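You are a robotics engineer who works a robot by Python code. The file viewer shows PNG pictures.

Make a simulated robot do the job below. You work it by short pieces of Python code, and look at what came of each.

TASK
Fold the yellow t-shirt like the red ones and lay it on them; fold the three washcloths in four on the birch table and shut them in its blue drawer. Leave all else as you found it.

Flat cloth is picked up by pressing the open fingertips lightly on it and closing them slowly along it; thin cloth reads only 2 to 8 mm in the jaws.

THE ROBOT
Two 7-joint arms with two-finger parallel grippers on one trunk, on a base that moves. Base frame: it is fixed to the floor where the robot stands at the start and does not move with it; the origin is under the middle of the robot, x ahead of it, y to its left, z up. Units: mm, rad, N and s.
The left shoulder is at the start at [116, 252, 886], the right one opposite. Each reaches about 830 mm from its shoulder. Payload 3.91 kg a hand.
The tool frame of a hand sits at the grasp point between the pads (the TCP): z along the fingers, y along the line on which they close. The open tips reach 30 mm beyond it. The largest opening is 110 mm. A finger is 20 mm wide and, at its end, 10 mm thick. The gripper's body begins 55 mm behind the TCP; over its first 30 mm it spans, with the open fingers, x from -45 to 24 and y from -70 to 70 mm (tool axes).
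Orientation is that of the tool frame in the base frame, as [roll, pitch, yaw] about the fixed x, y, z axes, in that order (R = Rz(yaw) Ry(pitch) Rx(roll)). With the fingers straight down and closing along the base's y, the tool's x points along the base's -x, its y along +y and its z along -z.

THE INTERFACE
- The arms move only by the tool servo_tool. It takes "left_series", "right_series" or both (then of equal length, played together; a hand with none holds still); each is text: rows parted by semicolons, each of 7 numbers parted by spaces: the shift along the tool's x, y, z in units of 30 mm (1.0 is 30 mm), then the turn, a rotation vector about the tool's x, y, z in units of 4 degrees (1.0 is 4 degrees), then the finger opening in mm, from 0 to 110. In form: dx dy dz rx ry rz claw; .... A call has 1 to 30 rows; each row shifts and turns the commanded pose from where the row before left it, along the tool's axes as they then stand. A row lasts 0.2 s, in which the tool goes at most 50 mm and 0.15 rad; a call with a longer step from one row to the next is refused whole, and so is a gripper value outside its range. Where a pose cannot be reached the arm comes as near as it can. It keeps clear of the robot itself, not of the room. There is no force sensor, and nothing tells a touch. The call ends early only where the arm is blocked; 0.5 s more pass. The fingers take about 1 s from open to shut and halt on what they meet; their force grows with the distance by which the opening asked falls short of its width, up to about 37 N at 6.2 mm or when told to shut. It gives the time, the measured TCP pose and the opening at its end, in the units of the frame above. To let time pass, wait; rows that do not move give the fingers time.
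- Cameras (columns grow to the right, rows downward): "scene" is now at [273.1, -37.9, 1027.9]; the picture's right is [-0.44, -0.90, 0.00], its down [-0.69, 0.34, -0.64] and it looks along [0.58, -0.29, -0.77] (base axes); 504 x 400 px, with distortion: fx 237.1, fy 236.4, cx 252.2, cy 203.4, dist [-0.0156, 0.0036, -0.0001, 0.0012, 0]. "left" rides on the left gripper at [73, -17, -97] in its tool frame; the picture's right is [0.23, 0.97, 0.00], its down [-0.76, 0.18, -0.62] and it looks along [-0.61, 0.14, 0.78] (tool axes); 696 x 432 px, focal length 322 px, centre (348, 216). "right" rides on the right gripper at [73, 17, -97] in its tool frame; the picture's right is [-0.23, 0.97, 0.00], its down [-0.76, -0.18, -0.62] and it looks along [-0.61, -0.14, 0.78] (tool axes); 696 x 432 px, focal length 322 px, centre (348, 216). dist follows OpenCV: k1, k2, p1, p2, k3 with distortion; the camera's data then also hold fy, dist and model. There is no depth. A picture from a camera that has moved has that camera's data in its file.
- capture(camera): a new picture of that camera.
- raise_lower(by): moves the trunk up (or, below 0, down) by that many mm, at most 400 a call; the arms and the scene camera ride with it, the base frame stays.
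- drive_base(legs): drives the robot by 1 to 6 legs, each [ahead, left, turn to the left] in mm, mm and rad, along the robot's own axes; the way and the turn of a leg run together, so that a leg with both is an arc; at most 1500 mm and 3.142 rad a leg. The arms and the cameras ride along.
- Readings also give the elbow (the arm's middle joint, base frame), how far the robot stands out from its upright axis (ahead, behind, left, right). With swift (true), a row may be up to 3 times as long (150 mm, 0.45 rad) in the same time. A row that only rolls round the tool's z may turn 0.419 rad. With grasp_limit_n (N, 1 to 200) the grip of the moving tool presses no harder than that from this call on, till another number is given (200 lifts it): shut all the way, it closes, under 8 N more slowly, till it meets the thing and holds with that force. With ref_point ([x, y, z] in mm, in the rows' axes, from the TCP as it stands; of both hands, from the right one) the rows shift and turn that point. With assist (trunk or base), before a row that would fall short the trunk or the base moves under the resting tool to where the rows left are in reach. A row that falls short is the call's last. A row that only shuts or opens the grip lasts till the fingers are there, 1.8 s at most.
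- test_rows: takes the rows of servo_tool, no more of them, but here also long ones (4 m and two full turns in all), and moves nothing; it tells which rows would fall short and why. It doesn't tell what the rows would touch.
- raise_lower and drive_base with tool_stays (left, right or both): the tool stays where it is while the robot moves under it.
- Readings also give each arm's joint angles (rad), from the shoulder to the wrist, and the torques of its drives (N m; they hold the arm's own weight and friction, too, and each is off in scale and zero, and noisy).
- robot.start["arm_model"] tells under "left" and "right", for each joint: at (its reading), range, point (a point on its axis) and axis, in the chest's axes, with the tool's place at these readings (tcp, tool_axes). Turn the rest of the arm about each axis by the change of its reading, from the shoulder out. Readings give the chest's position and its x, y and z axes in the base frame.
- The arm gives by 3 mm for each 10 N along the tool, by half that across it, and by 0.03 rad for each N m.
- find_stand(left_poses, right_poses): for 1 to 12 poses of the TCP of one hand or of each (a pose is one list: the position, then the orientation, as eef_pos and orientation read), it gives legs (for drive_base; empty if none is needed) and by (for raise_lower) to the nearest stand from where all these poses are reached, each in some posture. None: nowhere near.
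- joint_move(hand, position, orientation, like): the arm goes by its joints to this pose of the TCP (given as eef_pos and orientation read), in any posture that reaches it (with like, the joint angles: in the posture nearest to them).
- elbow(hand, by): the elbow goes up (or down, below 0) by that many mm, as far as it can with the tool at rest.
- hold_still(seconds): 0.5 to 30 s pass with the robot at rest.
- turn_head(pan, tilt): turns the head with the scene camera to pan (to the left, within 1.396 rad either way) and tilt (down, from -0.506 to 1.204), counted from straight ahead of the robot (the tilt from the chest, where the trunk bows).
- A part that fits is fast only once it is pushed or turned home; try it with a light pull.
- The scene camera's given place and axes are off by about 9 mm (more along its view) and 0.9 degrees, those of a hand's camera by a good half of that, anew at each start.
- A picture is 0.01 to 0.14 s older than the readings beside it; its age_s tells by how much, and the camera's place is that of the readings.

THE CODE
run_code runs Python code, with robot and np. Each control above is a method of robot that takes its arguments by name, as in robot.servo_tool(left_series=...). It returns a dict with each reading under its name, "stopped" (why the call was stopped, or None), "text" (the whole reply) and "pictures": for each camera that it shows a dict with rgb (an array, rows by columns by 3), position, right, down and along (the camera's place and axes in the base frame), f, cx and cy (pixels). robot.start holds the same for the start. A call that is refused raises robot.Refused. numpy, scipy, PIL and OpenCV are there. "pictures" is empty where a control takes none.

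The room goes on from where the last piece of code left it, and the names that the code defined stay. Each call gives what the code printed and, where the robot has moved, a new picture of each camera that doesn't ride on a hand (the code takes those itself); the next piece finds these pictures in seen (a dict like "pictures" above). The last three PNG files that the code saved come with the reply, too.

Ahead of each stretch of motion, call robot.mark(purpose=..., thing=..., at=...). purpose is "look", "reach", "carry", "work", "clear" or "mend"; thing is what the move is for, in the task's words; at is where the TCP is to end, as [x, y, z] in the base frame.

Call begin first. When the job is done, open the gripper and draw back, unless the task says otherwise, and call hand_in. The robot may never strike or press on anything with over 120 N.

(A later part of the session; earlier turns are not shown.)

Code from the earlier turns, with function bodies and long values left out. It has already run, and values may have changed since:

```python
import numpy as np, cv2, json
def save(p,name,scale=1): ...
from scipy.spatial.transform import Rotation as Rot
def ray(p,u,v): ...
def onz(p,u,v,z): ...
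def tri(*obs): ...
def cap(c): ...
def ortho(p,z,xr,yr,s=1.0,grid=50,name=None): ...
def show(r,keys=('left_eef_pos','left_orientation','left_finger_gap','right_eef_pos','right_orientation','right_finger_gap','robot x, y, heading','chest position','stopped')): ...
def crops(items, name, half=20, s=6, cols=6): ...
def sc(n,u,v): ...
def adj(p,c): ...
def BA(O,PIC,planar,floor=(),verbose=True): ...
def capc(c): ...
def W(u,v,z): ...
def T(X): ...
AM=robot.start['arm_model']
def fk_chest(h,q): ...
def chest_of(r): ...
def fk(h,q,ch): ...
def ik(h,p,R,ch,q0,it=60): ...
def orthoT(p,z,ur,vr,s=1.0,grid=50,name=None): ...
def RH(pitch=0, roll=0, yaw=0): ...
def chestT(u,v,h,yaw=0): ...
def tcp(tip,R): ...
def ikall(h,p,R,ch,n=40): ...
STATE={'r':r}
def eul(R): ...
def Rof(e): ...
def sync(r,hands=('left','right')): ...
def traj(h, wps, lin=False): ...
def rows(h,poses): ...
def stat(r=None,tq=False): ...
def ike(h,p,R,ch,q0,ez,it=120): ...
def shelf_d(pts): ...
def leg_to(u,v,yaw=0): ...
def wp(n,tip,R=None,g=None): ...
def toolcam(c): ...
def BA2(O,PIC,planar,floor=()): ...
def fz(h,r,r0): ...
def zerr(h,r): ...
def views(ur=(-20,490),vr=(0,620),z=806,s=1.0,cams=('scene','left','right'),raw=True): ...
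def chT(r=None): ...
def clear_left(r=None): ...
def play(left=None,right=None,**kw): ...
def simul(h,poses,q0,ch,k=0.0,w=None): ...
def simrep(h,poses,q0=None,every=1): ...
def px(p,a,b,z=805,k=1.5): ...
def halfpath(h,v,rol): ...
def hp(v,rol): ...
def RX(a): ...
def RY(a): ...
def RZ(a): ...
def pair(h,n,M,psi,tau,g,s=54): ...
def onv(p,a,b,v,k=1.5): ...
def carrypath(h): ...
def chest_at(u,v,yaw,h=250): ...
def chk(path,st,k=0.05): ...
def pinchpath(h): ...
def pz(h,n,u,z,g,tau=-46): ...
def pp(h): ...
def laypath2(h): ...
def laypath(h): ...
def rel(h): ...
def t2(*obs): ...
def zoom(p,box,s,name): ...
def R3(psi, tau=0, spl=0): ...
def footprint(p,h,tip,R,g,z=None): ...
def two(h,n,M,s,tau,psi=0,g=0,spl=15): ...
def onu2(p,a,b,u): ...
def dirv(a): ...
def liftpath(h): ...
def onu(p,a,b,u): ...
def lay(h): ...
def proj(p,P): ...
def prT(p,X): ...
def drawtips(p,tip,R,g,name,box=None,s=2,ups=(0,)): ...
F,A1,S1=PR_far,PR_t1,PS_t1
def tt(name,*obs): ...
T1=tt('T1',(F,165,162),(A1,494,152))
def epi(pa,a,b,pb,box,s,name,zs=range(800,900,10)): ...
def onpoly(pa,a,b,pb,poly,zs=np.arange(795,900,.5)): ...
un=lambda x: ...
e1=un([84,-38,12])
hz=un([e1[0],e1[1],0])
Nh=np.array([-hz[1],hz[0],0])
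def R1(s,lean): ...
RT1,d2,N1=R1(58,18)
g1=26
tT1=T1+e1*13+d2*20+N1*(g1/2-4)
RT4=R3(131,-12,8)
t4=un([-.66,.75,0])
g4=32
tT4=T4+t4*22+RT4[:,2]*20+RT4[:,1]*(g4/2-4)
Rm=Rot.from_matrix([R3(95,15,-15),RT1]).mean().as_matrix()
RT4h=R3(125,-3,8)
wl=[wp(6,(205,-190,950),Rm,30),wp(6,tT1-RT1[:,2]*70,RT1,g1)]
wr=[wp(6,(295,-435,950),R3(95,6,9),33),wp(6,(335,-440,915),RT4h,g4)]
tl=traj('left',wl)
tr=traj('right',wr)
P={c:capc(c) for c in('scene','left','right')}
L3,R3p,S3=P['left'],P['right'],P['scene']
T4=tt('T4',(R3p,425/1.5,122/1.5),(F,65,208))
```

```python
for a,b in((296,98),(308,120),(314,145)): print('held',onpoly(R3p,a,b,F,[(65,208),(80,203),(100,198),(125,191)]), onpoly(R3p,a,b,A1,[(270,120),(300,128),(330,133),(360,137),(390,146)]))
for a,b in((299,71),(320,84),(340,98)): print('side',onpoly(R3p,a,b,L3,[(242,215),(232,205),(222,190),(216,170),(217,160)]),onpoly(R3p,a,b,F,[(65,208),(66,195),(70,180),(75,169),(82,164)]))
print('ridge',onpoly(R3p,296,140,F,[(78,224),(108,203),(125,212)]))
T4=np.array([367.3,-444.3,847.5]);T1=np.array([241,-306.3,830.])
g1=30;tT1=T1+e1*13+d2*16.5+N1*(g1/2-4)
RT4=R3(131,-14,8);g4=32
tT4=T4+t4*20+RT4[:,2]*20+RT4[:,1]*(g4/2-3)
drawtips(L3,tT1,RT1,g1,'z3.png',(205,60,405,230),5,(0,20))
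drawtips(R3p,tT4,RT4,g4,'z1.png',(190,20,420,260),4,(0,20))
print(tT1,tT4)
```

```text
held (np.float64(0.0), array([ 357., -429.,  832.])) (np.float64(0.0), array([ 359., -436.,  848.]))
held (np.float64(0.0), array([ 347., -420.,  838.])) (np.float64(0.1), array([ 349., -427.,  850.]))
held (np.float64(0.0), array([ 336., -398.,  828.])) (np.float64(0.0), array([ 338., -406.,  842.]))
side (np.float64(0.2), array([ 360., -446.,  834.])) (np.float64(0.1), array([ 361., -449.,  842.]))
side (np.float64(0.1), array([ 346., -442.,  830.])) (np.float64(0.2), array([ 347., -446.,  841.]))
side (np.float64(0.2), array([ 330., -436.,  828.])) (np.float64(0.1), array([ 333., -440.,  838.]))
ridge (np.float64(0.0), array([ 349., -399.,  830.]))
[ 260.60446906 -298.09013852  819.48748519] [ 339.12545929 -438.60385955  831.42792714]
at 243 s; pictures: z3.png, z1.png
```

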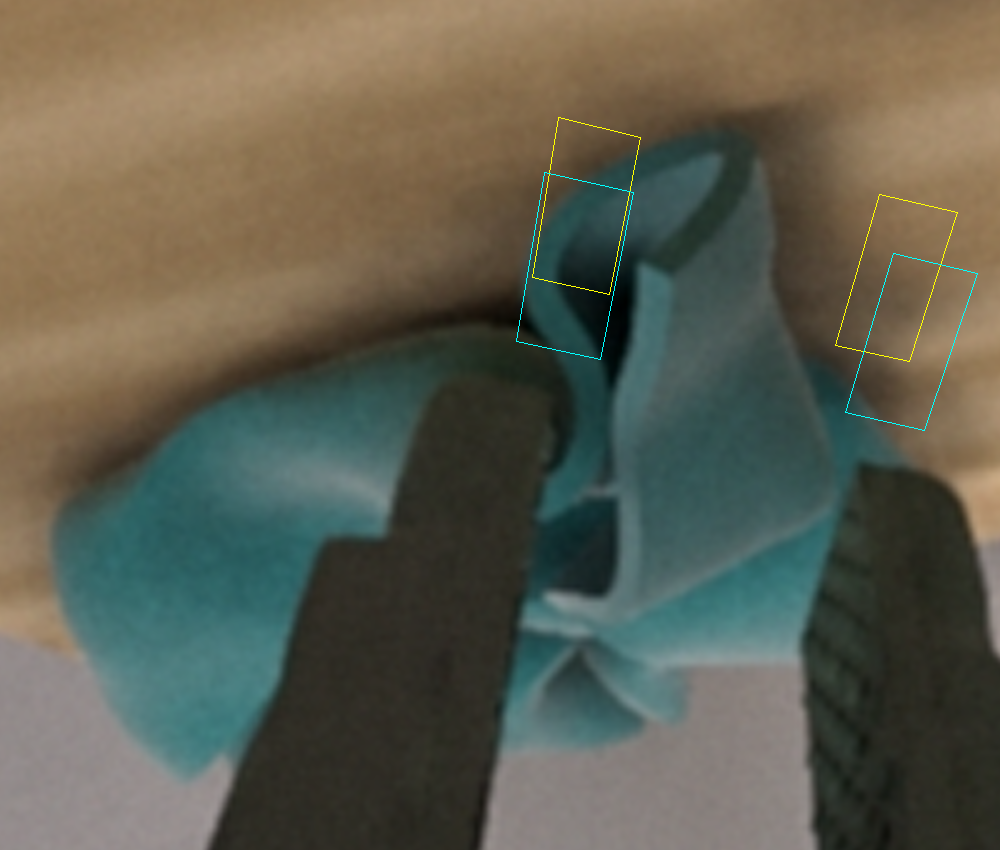

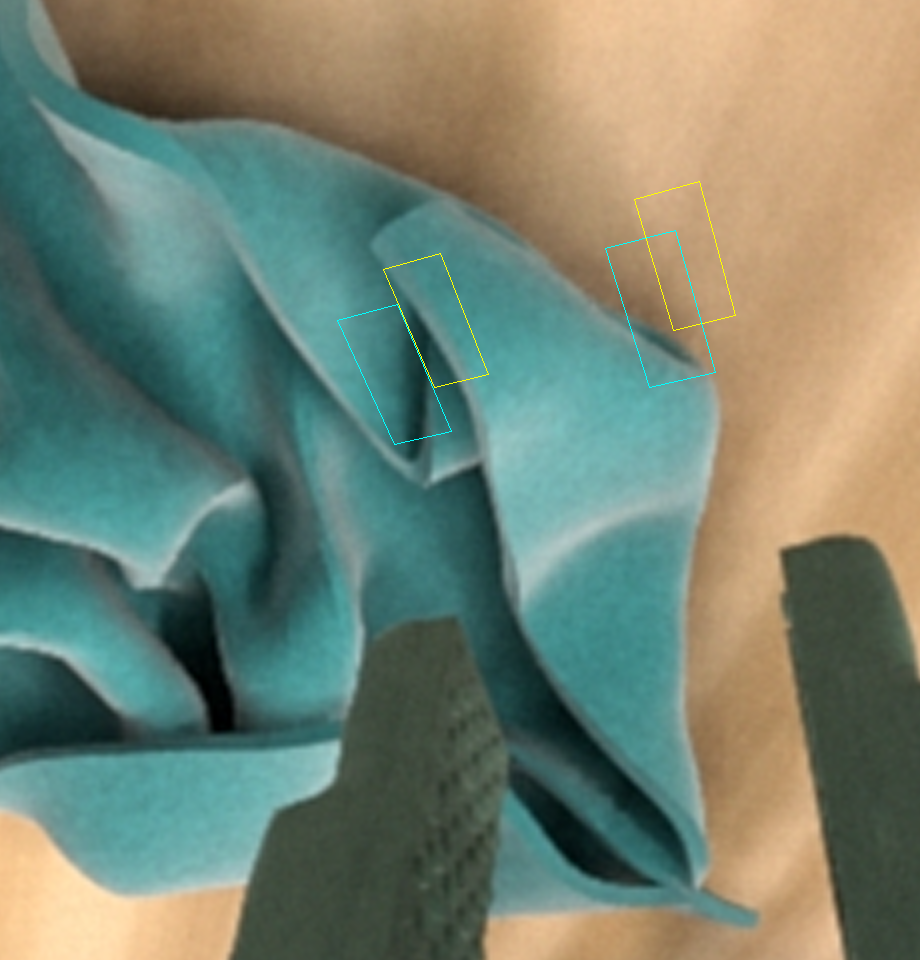

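```python
RT4=R3(131,-20,8);g4=32
tT4=T4+t4*24+[0,0,-1]+RT4[:,2]*20+RT4[:,1]*(g4/2-3)
tT1=tT1+N1*1.0
tl=traj('left',[wp(2,tT1-RT1[:,2]*40,RT1,g1),wp(3,tT1,RT1,g1)])
tr=traj('right',[wp(3,tT4-RT4[:,2]*32,RT4,g4),wp(2,tT4,RT4,g4)])
print(tT4);simrep('right',tr);play(tl,tr,test=True)
```

```text
[ 335.28700352 -436.64062391  832.33530993]
right end q [ 1.98 -0.09 -1.62  0.41  1.63 -1.83 -1.76] elb [ 129. -531. 1071.] min elbow z 1071 max err 7.3 min margin [0.9  0.21 0.94 0.17 1.18 0.12 1.14]
right hand would fall short: row 4 (row 4: the arm is stretched; short by 8.0 mm and 0.017 rad; another posture of the arm reaches the last pose; with assist the robot looks for a place from which the rows are in reach)
at 243 s; pictures: scene
```

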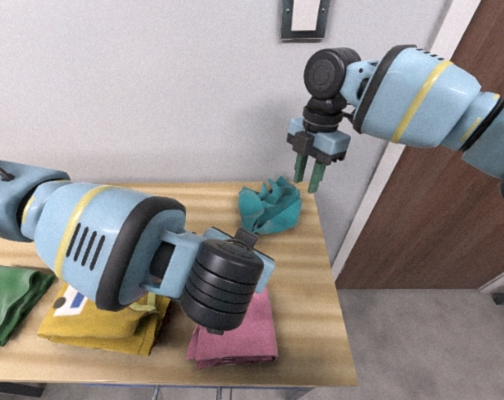

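```python
RT4=R3(131,-13,6);g4=32
tT4=T4+t4*24+[0,0,-1]+RT4[:,2]*20+RT4[:,1]*(g4/2-3)
tr=traj('right',[wp(3,tT4-RT4[:,2]*32,RT4,g4),wp(2,tT4,RT4,g4)])
print(tT4);simrep('right',tr);play(tl,tr,test=True)
robot.mark(purpose='reach',thing='teal washcloth',at=[float(x) for x in tl[-1][0]])
play(tl,tr)
pl,pr=capc('left'),capc('right')
zoom(pl,(230,70,470,290),4,'z1.png');zoom(pr,(200,70,470,300),4,'z2.png')
```

```text
[ 337.13677652 -435.95073267  830.04371643]
right end q [ 1.98  0.1  -1.59  0.79  1.62 -1.71 -1.58] elb [ 135. -593. 1072.] min elbow z 1072 max err 0.0 min margin [0.9  0.47 0.98 0.69 1.2  0.25 1.39]
every row is in reach
left tip(T) [ 260.6 -297.4  820.5] err [-0.3 -0.3  0.8] rot err 0.004 gap 30.6 q [ 2.01  0.35 -1.9   2.02 -2.54  1.44 -1.76] elb [ 124.    0. 1075.] 
right tip(T) [ 337.1 -436.   830.4] err [-0.2 -0.2  0.4] rot err 0.006 gap 33.0 q [ 1.97  0.1  -1.56  0.8   1.59 -1.72 -1.57] elb [ 135. -595. 1070.] 
t 244.7 stopped None
at 245 s; pictures: scene, z1.png, z2.png
```

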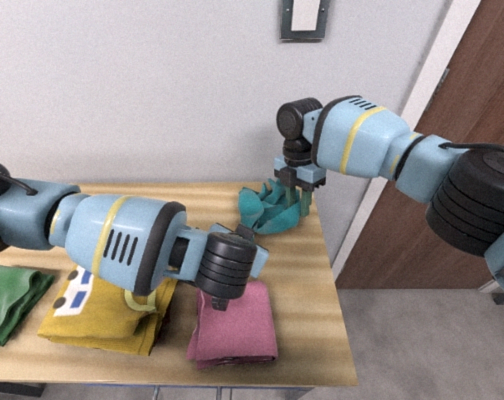

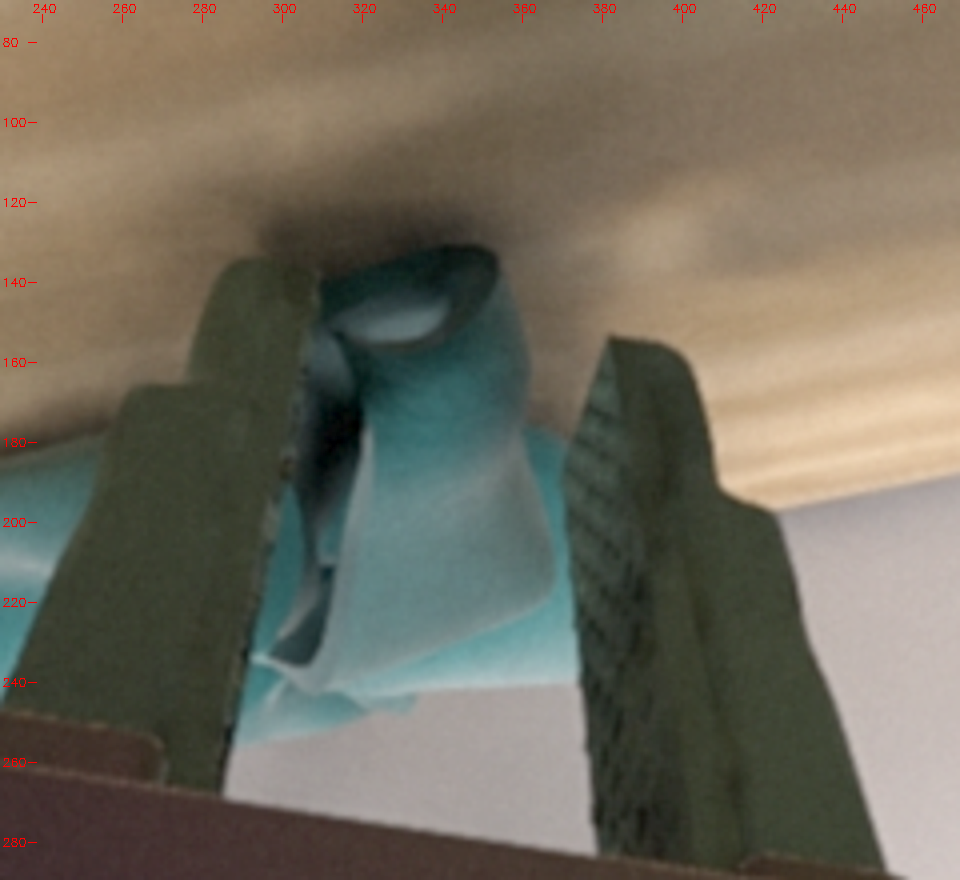

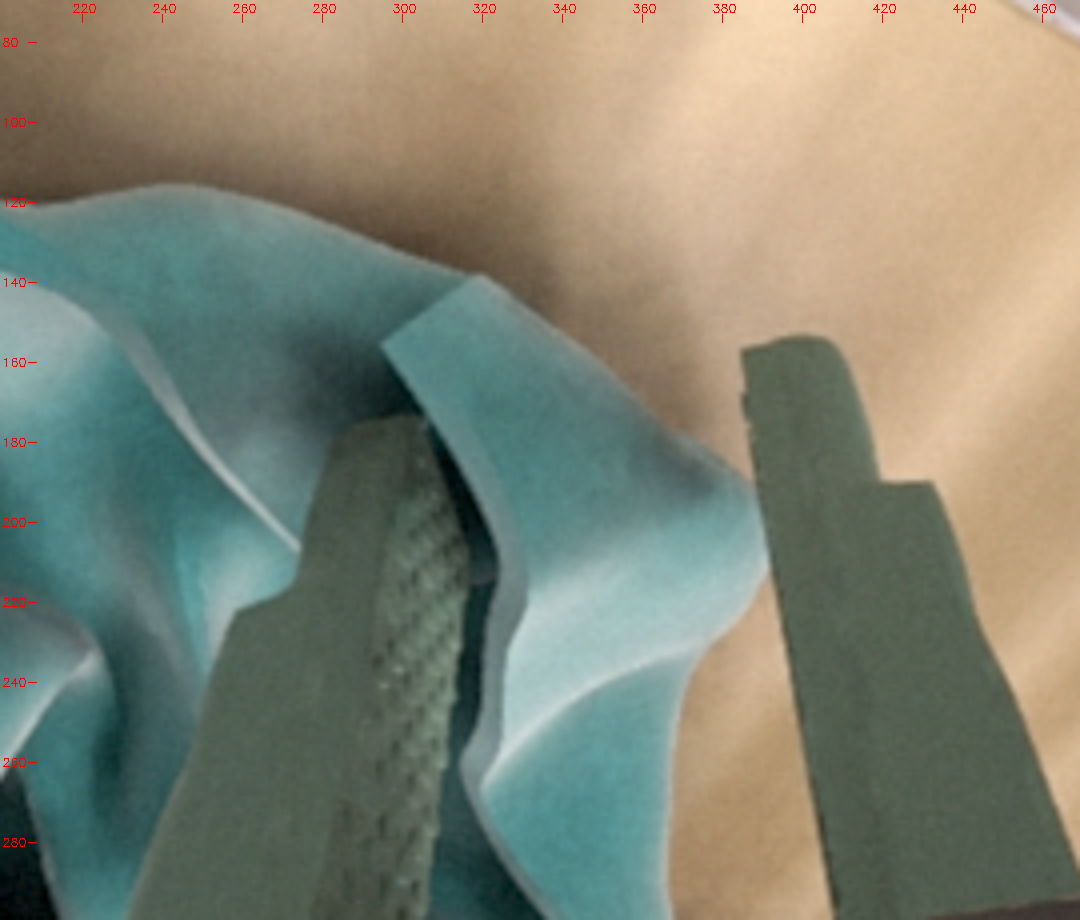

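```python
wr=[]
for g,dz in((27,2),(22,2.5),(17,1.5),(12,0),(6,-1),(0,-1)):
    wr.append(wp(1,tT4-RT4[:,1]*(32-max(g,4))/2*.9+[0,0,dz],RT4,g))
wr.append((1,None,None,0))
tr=traj('right',wr,True)
tT1b=tT1-N1*5-RT1[:,2]*1.5
tl=traj('left',[wp(3,tT1b,RT1,g1)])
robot.mark(purpose='reach',thing='teal washcloth',at=[float(x) for x in tr[-1][0]])
play(tl,tr)
pl,pr=capc('left'),capc('right')
zoom(pl,(230,70,470,290),4,'z1.png');save(pr,'z2.png',1.5)
```

```text
left tip(T) [ 257.8 -301.7  820.3] err [-0.3 -0.3  1. ] rot err 0.004 gap 30.6 q [ 2.01  0.34 -1.9   2.02 -2.54  1.45 -1.75] elb [ 125.   -4. 1074.] 
right tip(T) [ 346.5 -427.9  826.8] err [ 0.1 -0.1  0.6] rot err 0.003 gap 2.9 q [ 1.96  0.03 -1.56  0.66  1.58 -1.72 -1.64] elb [ 134. -570. 1069.] 
t 246.9 stopped None
at 247 s; pictures: scene, z1.png, z2.png
```

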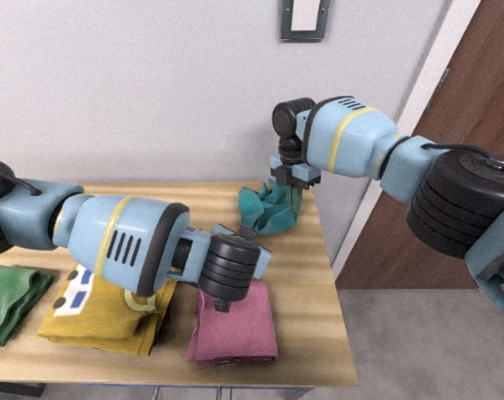

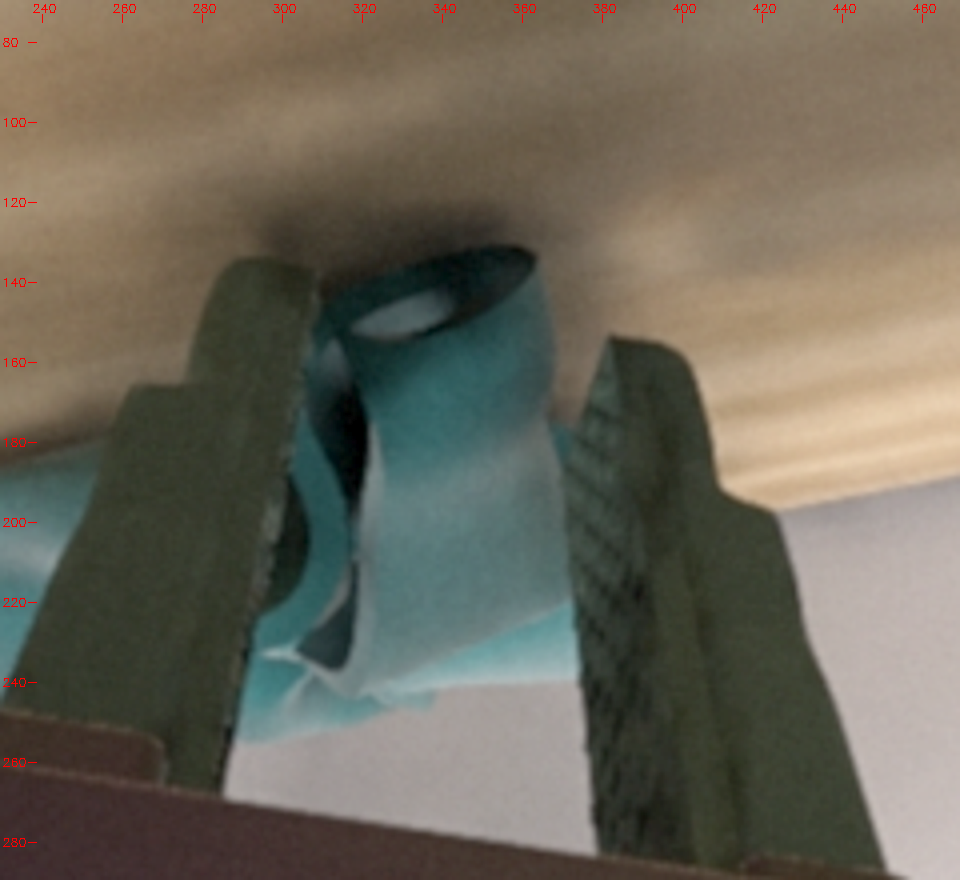

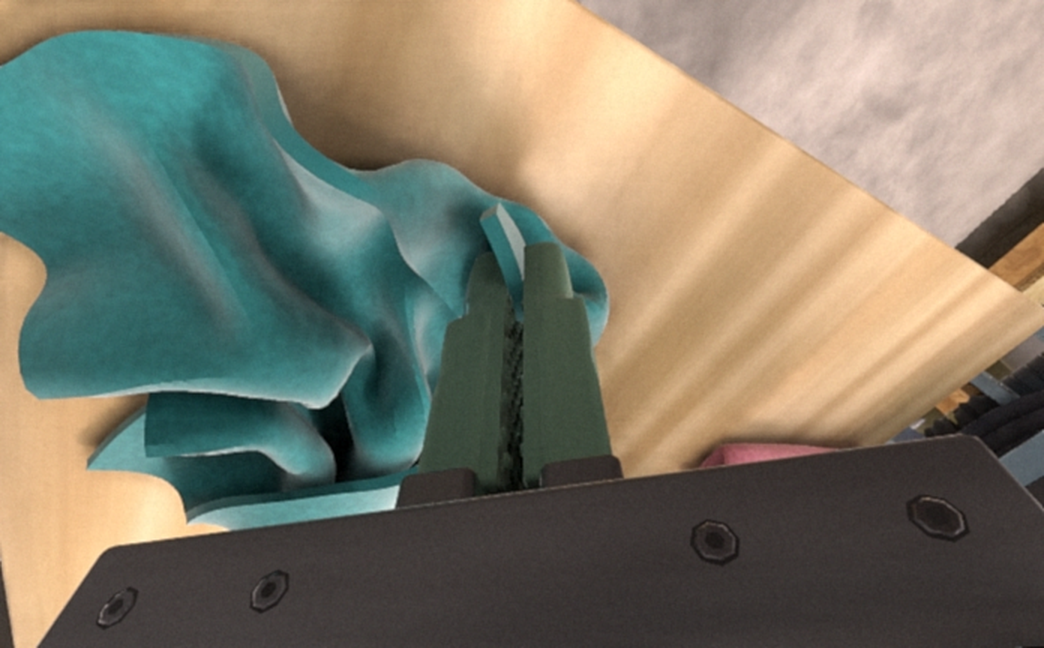

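```python
tl=traj('left',[wp(3,tT1b-RT1[:,2]*35,RT1,g1)])
robot.mark(purpose='mend',thing='teal washcloth',at=[float(x) for x in tl[-1][0]])
play(tl,None)
pl2=capc('left')
zoom(pl2,(230,50,470,270),4,'z1.png')
print(prT(pl2,T1))
```

```text
left tip(T) [ 233.9 -300.4  845.8] err [-0.3  0.3  0.9] rot err 0.003 gap 30.6 q [ 2.05  0.34 -1.87  2.12 -2.49  1.53 -1.72] elb [ 125.   -2. 1087.] 
right tip(T) [ 346.3 -427.7  826.7] err [-0.1  0.   0.5] rot err 0.004 gap 2.9 q [ 1.96  0.03 -1.56  0.66  1.58 -1.72 -1.64] elb [ 134. -570. 1069.] 
t 247.8 stopped None
[327.76562102 141.16323365]
at 248 s; pictures: scene, z1.png
```

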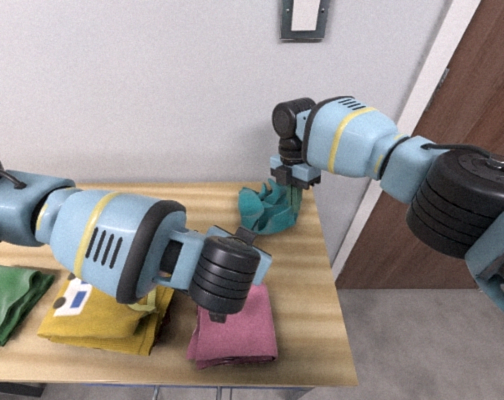

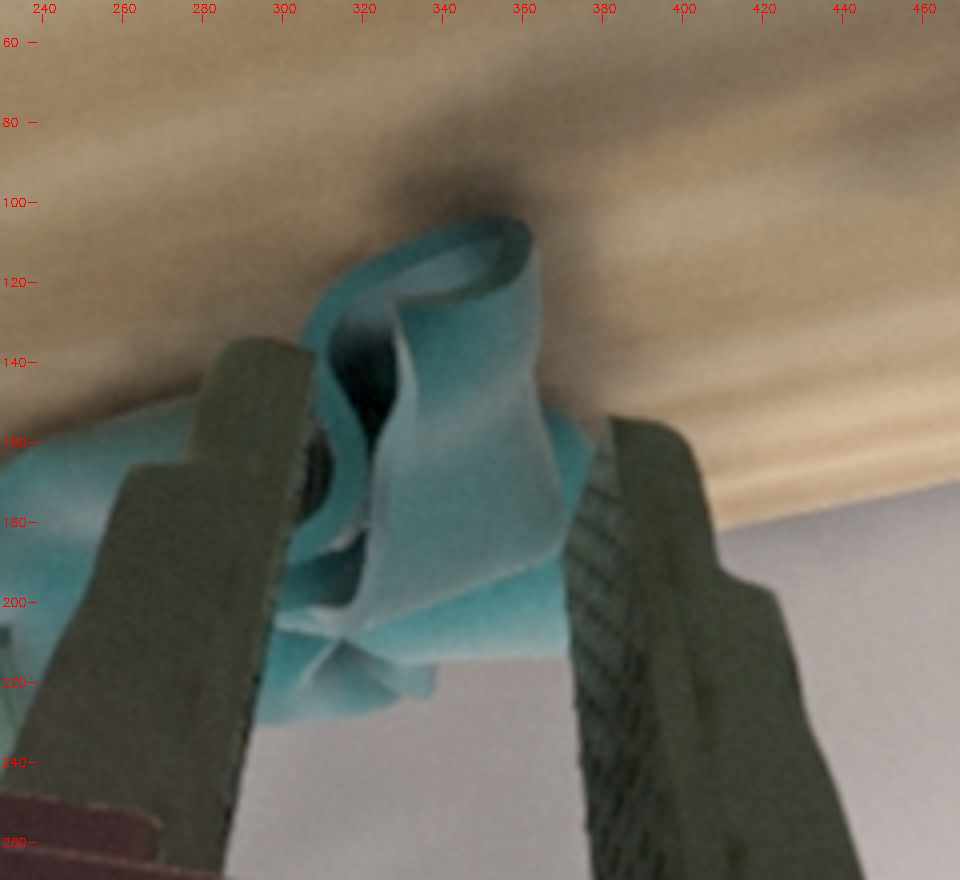

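```python
Rh=R3(90,8,-68)
Rm2=Rot.from_matrix([RT1,Rh]).mean().as_matrix()
wl=[wp(3,(228,-275,900),RT1,34),wp(6,(265,-235,950),R3(40,25,-35),45),wp(6,(310,-230,945),Rh,56)]
wr=[wp(3,(338,-432,880),R3(126,-6,8),0),wp(6,(320,-445,1030),R3(105,8,22),0),wp(6,(315,-450,1155),R3(90,12,35),0)]
tl=traj('left',wl);tr=traj('right',wr)
o=simrep('left',tl);print([x[0].round(2) for x in o][::3]);simrep('right',tr);play(tl,tr,test=True)
print(Rot.from_matrix(RT1.T@R3(40,25,-35)).magnitude(),Rot.from_matrix(Rh.T@R3(40,25,-35)).magnitude(),Rot.from_matrix(RT1.T@Rh).magnitude())
```

```text
shelf [646, 636, 626, 610, 590, 575, 567, 563, 559, 553, 548, 544, 540, 536, 533]
left end q [ 1.72  0.82 -1.26  1.52 -0.74  0.93 -1.39] elb [  37.  138. 1027.] min elbow z 1027 max err 0.0 min margin [0.8  0.78 0.72 0.28 0.41 0.45 1.1 ]
[array([ 2.08,  0.38, -1.84,  2.17, -2.45,  1.55, -1.73]), array([ 2.16,  0.5 , -1.73,  2.22, -2.26,  1.52, -1.79]), array([ 2.07,  0.65, -1.44,  1.75, -1.39,  1.39, -1.9 ]), array([ 1.9 ,  0.71, -1.32,  1.47, -0.96,  1.32, -1.74]), array([ 1.78,  0.78, -1.27,  1.47, -0.79,  1.11, -1.52])]
right end q [ 2.24  0.59 -1.11  1.41  1.87 -1.53 -0.7 ] elb [  87. -755. 1167.] min elbow z 1075 max err 0.0 min margin [0.73 0.5  1.03 0.75 0.99 0.3  1.44]
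every row is in reach
1.7168348882216564 0.9312945947581674 2.6073494985991768
at 248 s; pictures: scene
```

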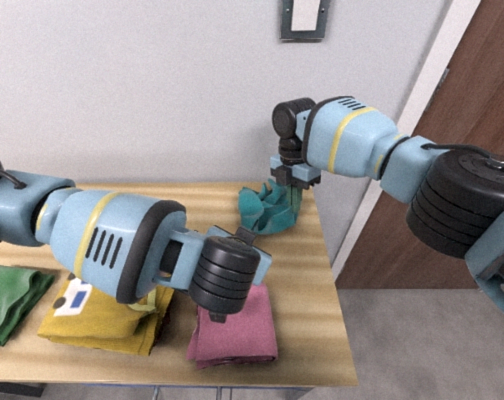

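```python
robot.mark(purpose='work',thing='teal washcloth',at=[float(x) for x in tr[-1][0]])
play(tl,tr)
import time;time.sleep(1.5)
P={c:capc(c) for c in('scene','left','right')}
zoom(P['scene'],(180,40,400,260),4.5,'z1.png');save(P['left'],'left.png',1.5);save(P['right'],'right.png',1.5)
```

```text
left tip(T) [ 309.3 -230.   945.8] err [-0.7 -0.   0.8] rot err 0.004 gap 56.3 q [ 1.7   0.82 -1.23  1.52 -0.76  0.94 -1.37] elb [  36.  138. 1024.] 
right tip(T) [ 314.5 -449.8 1155.9] err [-0.5 -0.   0.8] rot err 0.007 gap 2.8 q [ 2.26  0.61 -1.16  1.42  1.9  -1.5  -0.71] elb [  84. -758. 1173.] 
t 252.7 stopped None
at 256 s; pictures: scene, z1.png, left.png, right.png
```

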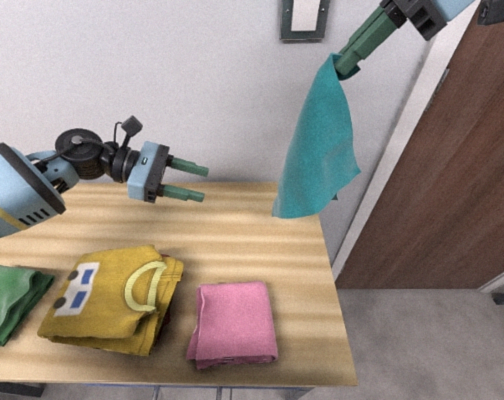

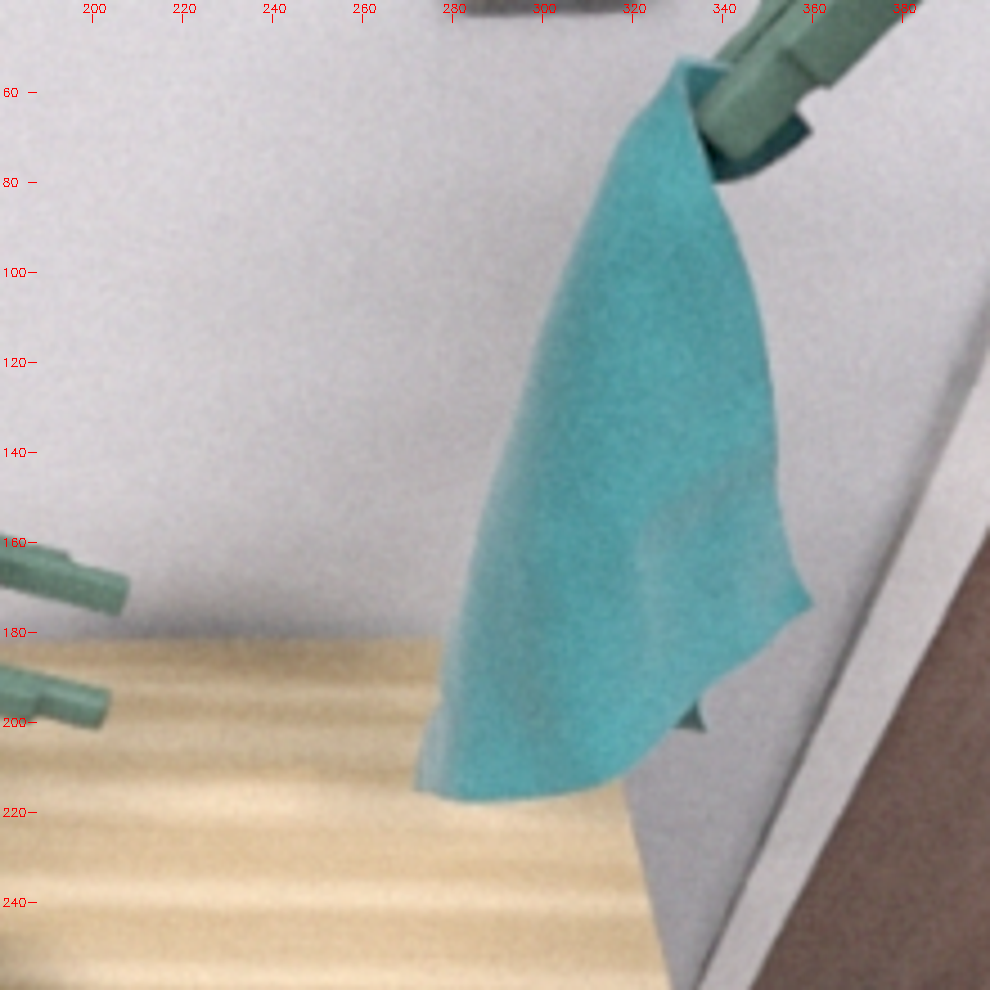

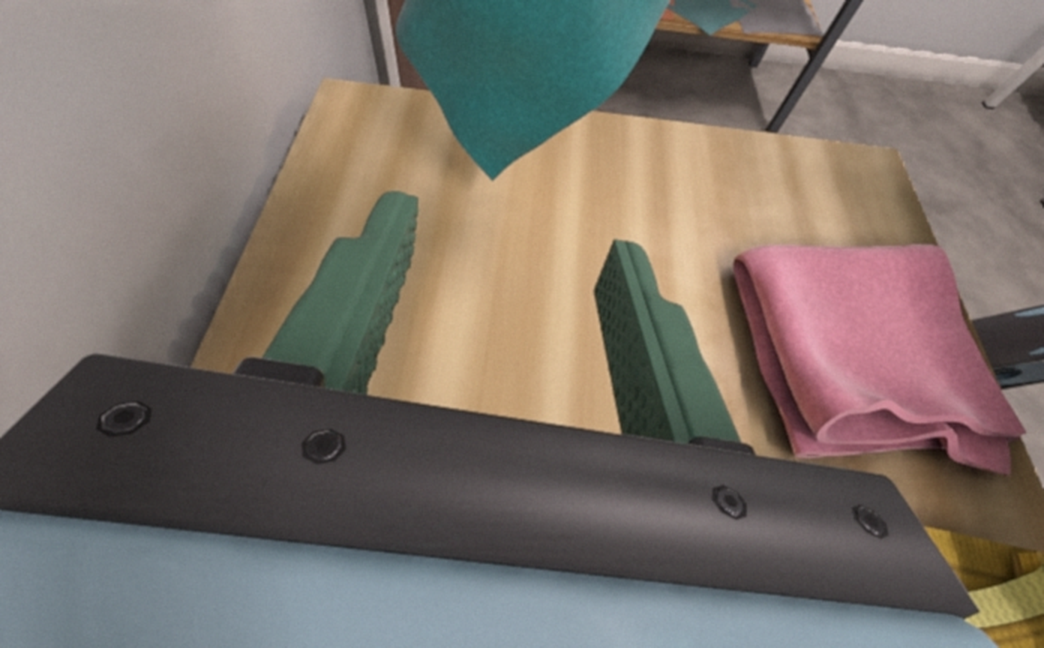

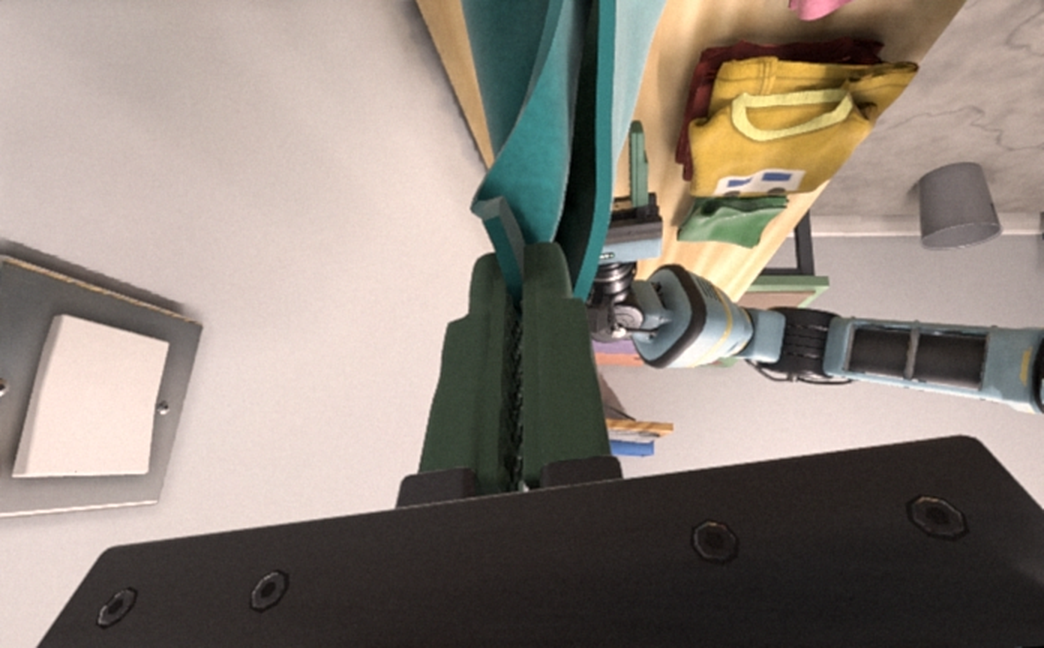

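```python
S4,L4=P['scene'],P['left']
T1h=tt('T1',(S4,360,174),(L4,709/1.5,35/1.5))
tt('T2',(S4,272.5,215),(L4,493/1.5,179/1.5))
print(onpoly(L4,493/1.5,179/1.5,S4,[(272,215),(277,195),(290,150)]))
zoom(L4,(400,0,560,60),6,'z1.png')
GR=np.array([315,-450,1155.]);GR2=np.array([385,-385,1165.]);rot=-100
Rr2=RZ(rot)@R3(90,12,35)
T1n=GR2+RZ(rot)@(T1h-GR);print(T1n)
Rl2=RZ(-35)@RH(70,0,180)
wr=[wp(12,GR2,Rr2,0)]
wl=[wp(12,T1n-Rl2[:,2]*85+[0,0,18],Rl2,56)]
tl=traj('left',wl);tr=traj('right',wr)
simrep('left',tl);simrep('right',tr);play(tl,tr,test=True)
```

```text
T1 (array([ 233.5, -471.2,  958. ]), [66.9, 66.9])
T2 (array([ 328.1, -374.9,  829. ]), [3.1, 3.1])
(np.float64(0.0), array([ 330., -374.,  834.]))
[ 378.27440212 -301.05682676  968.        ]
shelf [527, 521, 515, 509, 504, 501, 504, 502, 505, 510, 515, 522]
left end q [ 1.78  0.87 -1.29  2.2  -2.62  0.84  0.99] elb [  33.  148. 1046.] min elbow z 1028 max err 0.0 min margin [0.73 1.26 0.66 0.31 0.25 1.16 1.71]
right end q [ 2.55  0.03 -1.57  1.05  1.32 -1.74  1.04] elb [ 101. -572. 1257.] min elbow z 1178 max err 0.0 min margin [0.42 0.43 1.   0.98 1.03 0.27 1.96]
every row is in reach
at 258 s; pictures: scene, z1.png
```

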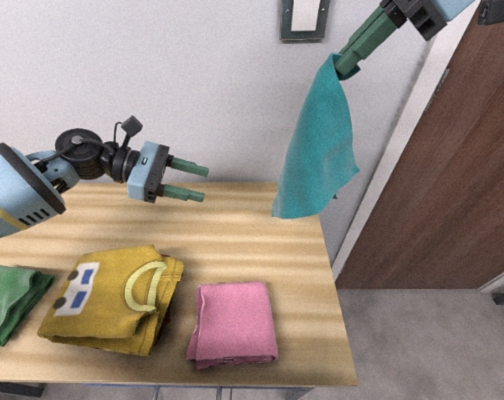

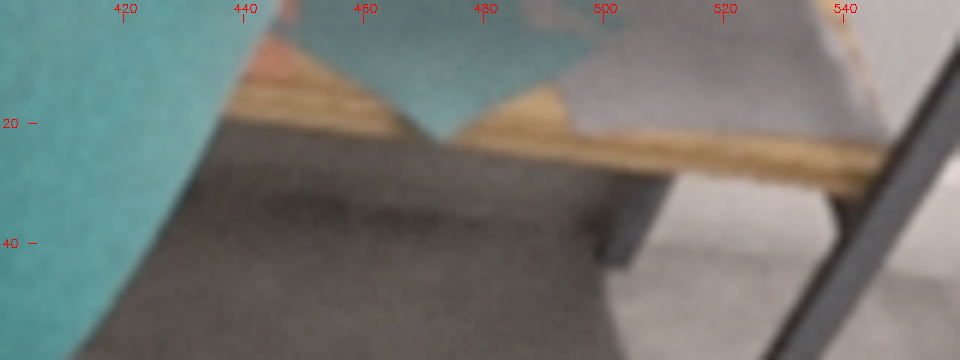

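```python
S4=capc('scene');zoom(S4,(260,40,380,230),5,'z1.png')
T2h=np.array([329,-374,832.])
for nm,a,b in(('T1',360,174),('T3',336,202)):
  for z in range(880,1000,15):
    X=px(S4,a,b,z,1);print(nm,X.round(0),round(np.linalg.norm(X-GR)),round(np.linalg.norm(X-T2h)),prT(P['right'],X).round(0))
```

```text
T1 [ 416. -594.  880.] 327 242 [  -5. -873.]
T1 [ 398. -584.  895.] 304 230 [  64. -791.]
T1 [ 379. -574.  910.] 282 221 [ 131. -712.]
T1 [ 361. -564.  925.] 261 214 [ 194. -636.]
T1 [ 343. -554.  940.] 240 210 [ 255. -563.]
T1 [ 324. -544.  955.] 221 209 [ 314. -494.]
T1 [ 306. -533.  970.] 203 212 [ 370. -427.]
T1 [ 288. -523.  985.] 187 218 [ 424. -363.]
T3 [ 318. -512.  880.] 282 146 [ 362. -405.]
T3 [ 304. -505.  895.] 266 147 [ 392. -371.]
T3 [ 289. -498.  910.] 251 152 [ 422. -336.]
T3 [ 275. -491.  925.] 237 159 [ 452. -302.]
T3 [ 260. -484.  940.] 224 169 [ 482. -267.]
T3 [ 246. -477.  955.] 213 181 [ 512. -232.]
T3 [ 231. -470.  970.] 204 195 [ 542. -198.]
T3 [ 216. -463.  985.] 197 210 [ 573. -163.]
at 260 s; pictures: z1.png
```

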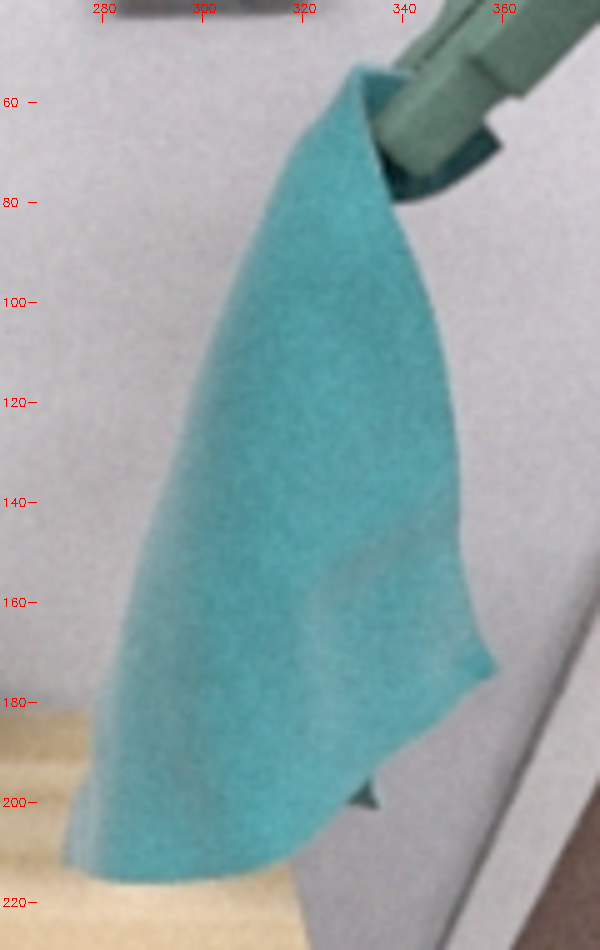

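```python
T1h=np.array([320,-541,958.])
rot=-120;GR2=np.array([372,-410,1160.]);Rr2=RZ(rot)@R3(90,12,35)
T1n=GR2+RZ(rot)@(T1h-GR);print(T1n,GR2+RZ(rot)@(T2h-GR))
Rl2=RZ(-25)@RH(70,0,180)
tl=traj('left',[wp(16,T1n-Rl2[:,2]*90+[0,0,15],Rl2,56)]);tr=traj('right',[wp(16,GR2,Rr2,0)])
print(T1n-Rl2[:,2]*90+[0,0,15])
simrep('left',tl);simrep('right',tr);play(tl,tr,test=True)
```

```text
[ 290.69168826 -368.83012702  963.        ] [ 430.81793069 -460.12435565  837.        ]
[ 214.04312169 -333.08831344 1008.7818129 ]
shelf [527, 520, 514, 509, 504, 504, 506, 505, 509, 515, 523, 534, 548, 566, 586, 607]
left end q [ 1.87  0.52 -1.47  2.45 -2.86  1.53  1.41] elb [ 101.   51. 1047.] min elbow z 1027 max err 8.6 min margin [0.78 0.92 0.67 0.07 0.   0.48 1.59]
right end q [ 2.55 -0.03 -1.61  0.94  1.32 -1.9   1.27] elb [ 100. -550. 1255.] min elbow z 1177 max err 0.0 min margin [0.42 0.37 0.96 0.9  1.02 0.11 1.73]
every row is in reach
at 260 s; pictures: scene
```

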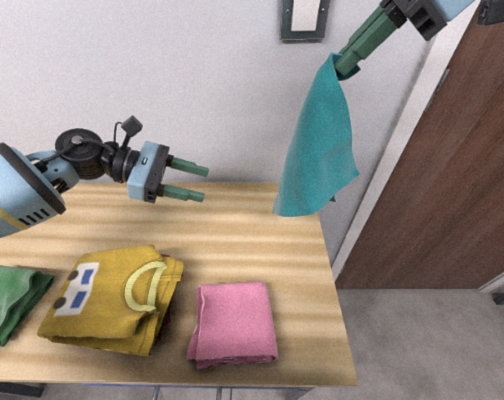

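```python
r=STATE['r'];ch=chest_of(r)
def marg(h,t):
    o=simul(h,t,r[h+'_joint angles'],ch);rg=np.array(AM[h]['range'])
    return np.min([np.minimum(x[0]-rg[:,0],rg[:,1]-x[0]) for x in o],0),max(x[2] for x in o),o[-1][0]
for rot,G in((-110,(385,-400,1140)),(-115,(390,-450,1140)),(-120,(390,-480,1140)),(-120,(390,-340,1140)),(-105,(390,-450,1140))):
    G=np.array(G,float);m,e,q=marg('right',traj('right',[wp(12,G,RZ(rot)@R3(90,12,35),0)]))
    Tn=G+RZ(rot)@(T1h-GR);print(rot,G,'R',m.min().round(2),round(e,1),Tn.round(0))
    for hd in(-20,-35,-50):
        Rl=RZ(hd)@RH(72,0,180)
        m,e,q=marg('left',traj('left',[wp(12,Tn-Rl[:,2]*65+[0,0,15],Rl,56),wp(3,Tn+Rl[:,2]*20+[0,0,25],Rl,56)]))
        print('   ',hd,m.round(2),round(e,1),q.round(2))
```

```text
-110 [ 385. -400. 1140.] R 0.21 0.0 [ 298. -374.  943.]
    -20 [0.74 0.69 0.58 0.13 0.   0.47 1.15] 36.0 [ 2.2   0.29 -1.94  2.01 -2.86  1.27  1.85]
    -35 [0.76 0.86 0.62 0.16 0.   0.87 1.8 ] 18.8 [ 1.63  0.46 -1.32  2.03 -2.86  1.    1.09]
    -50 [0.96 0.93 0.88 0.28 0.22 1.22 1.74] 0.0 [ 1.59  0.53 -1.24  1.96 -2.64  0.69  0.73]
-115 [ 390. -450. 1140.] R 0.18 0.0 [ 305. -416.  943.]
    -20 [0.87 0.59 0.77 0.21 1.7  0.43 0.46] 25.9 [ 1.59  0.19 -1.31  1.89 -0.02 -1.34 -1.95]
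    -35 [1.   0.68 0.91 0.23 0.   0.78 1.81] 25.2 [ 1.49  0.28 -1.17  1.92 -2.86  1.05  0.9 ]
    -50 [0.78 0.85 0.66 0.34 0.01 1.23 1.75] 0.0 [ 1.91  0.44 -1.6   1.87 -2.84  0.61  1.19]
-120 [ 390. -480. 1140.] R 0.14 0.0 [ 309. -439.  943.]
    -20 [0.66 0.51 0.5  0.25 1.68 0.5  1.49] 1.4 [ 2.16  0.1  -1.89  1.81  0.25 -1.27 -1.33]
    -35 [0.96 0.66 0.87 0.27 0.   0.78 1.81] 26.5 [ 1.64  0.26 -1.34  1.86 -2.86  1.03  1.09]
    -50 [0.79 0.72 0.67 0.37 0.16 1.17 1.76] 0.0 [ 1.57  0.32 -1.21  1.81 -2.69  0.75  0.69]
-120 [ 390. -340. 1140.] R 0.0 0.6 [ 309. -299.  943.]
    -20 [0.81 0.95 0.68 0.07 0.   0.57 1.81] 44.4 [ 1.58  0.55 -1.28  2.13 -2.86  1.23  1.19]
    -35 [0.77 1.09 0.64 0.14 0.   1.09 1.76] 8.2 [ 1.67  0.69 -1.35  2.09 -2.86  0.85  1.11]
    -50 [0.88 1.17 0.79 0.29 0.31 1.22 1.74] 0.0 [ 1.74  0.77 -1.39  2.   -2.55  0.48  0.78]
-105 [ 390. -450. 1140.] R 0.25 0.0 [ 301. -431.  943.]
    -20 [0.32 0.35 0.12 0.22 1.68 0.63 1.88] 9.2 [ 2.5  -0.05 -2.22  1.86  0.38 -1.17 -0.9 ]
    -35 [0.96 0.68 0.87 0.23 0.   0.77 1.81] 27.4 [ 1.63  0.28 -1.33  1.9  -2.86  1.05  1.09]
    -50 [0.88 0.78 0.79 0.33 0.12 1.21 1.76] 0.0 [ 1.67  0.38 -1.33  1.86 -2.74  0.71  0.86]
at 260 s; pictures: none, as the robot has not moved
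```

```python
rot=-120;GR2=np.array([385,-455,1148.]);Rr2=RZ(rot)@R3(90,12,35)
T1n=GR2+RZ(rot)@(T1h-GR)
Rl2=RZ(-48)@RH(68,0,180);hov=T1n-Rl2[:,2]*85+[0,0,12]
tl=traj('left',[wp(16,hov,Rl2,56)]);tr=traj('right',[wp(16,GR2,Rr2,0)])
print(T1n,hov)
simrep('left',tl);simrep('right',tr);play(tl,tr,test=True)
robot.mark(purpose='work',thing='teal washcloth',at=[float(x) for x in tr[-1][0]])
play(tl,tr)
time.sleep(1.8)
P={c:capc(c) for c in('scene','left','right')}
zoom(P['scene'],(180,40,400,260),4.5,'z1.png');save(P['left'],'left.png',1.5);save(P['right'],'right.png',1.5)
```

```text
[ 303.69168826 -413.83012702  951.        ] [ 250.9570852  -355.2624169   994.84156044]
shelf [531, 527, 524, 521, 518, 516, 514, 515, 520, 519, 523, 528, 536, 544, 554, 565]
left end q [ 1.79  0.68 -1.36  2.24 -2.62  0.86  0.97] elb [  71.   99. 1034.] min elbow z 1026 max err 0.0 min margin [0.77 1.08 0.68 0.28 0.24 1.14 1.69]
right end q [ 2.51  0.09 -1.6   1.04  1.28 -1.88  1.26] elb [ 106. -591. 1246.] min elbow z 1176 max err 0.0 min margin [0.45 0.49 0.96 0.92 1.02 0.13 1.74]
every row is in reach
left tip(T) [ 250.3 -356.   994.8] err [-0.5 -0.6 -0.1] rot err 0.006 gap 56.3 q [ 1.79  0.68 -1.36  2.24 -2.62  0.86  0.96] elb [  70.   99. 1034.] 
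right tip(T) [ 383.8 -455.6 1148.6] err [-1.3 -0.7  0.6] rot err 0.005 gap 2.8 q [ 2.51  0.09 -1.59  1.05  1.27 -1.89  1.27] elb [ 107. -592. 1246.] 
t 263.4 stopped None
at 267 s; pictures: scene, z1.png, left.png, right.png
```

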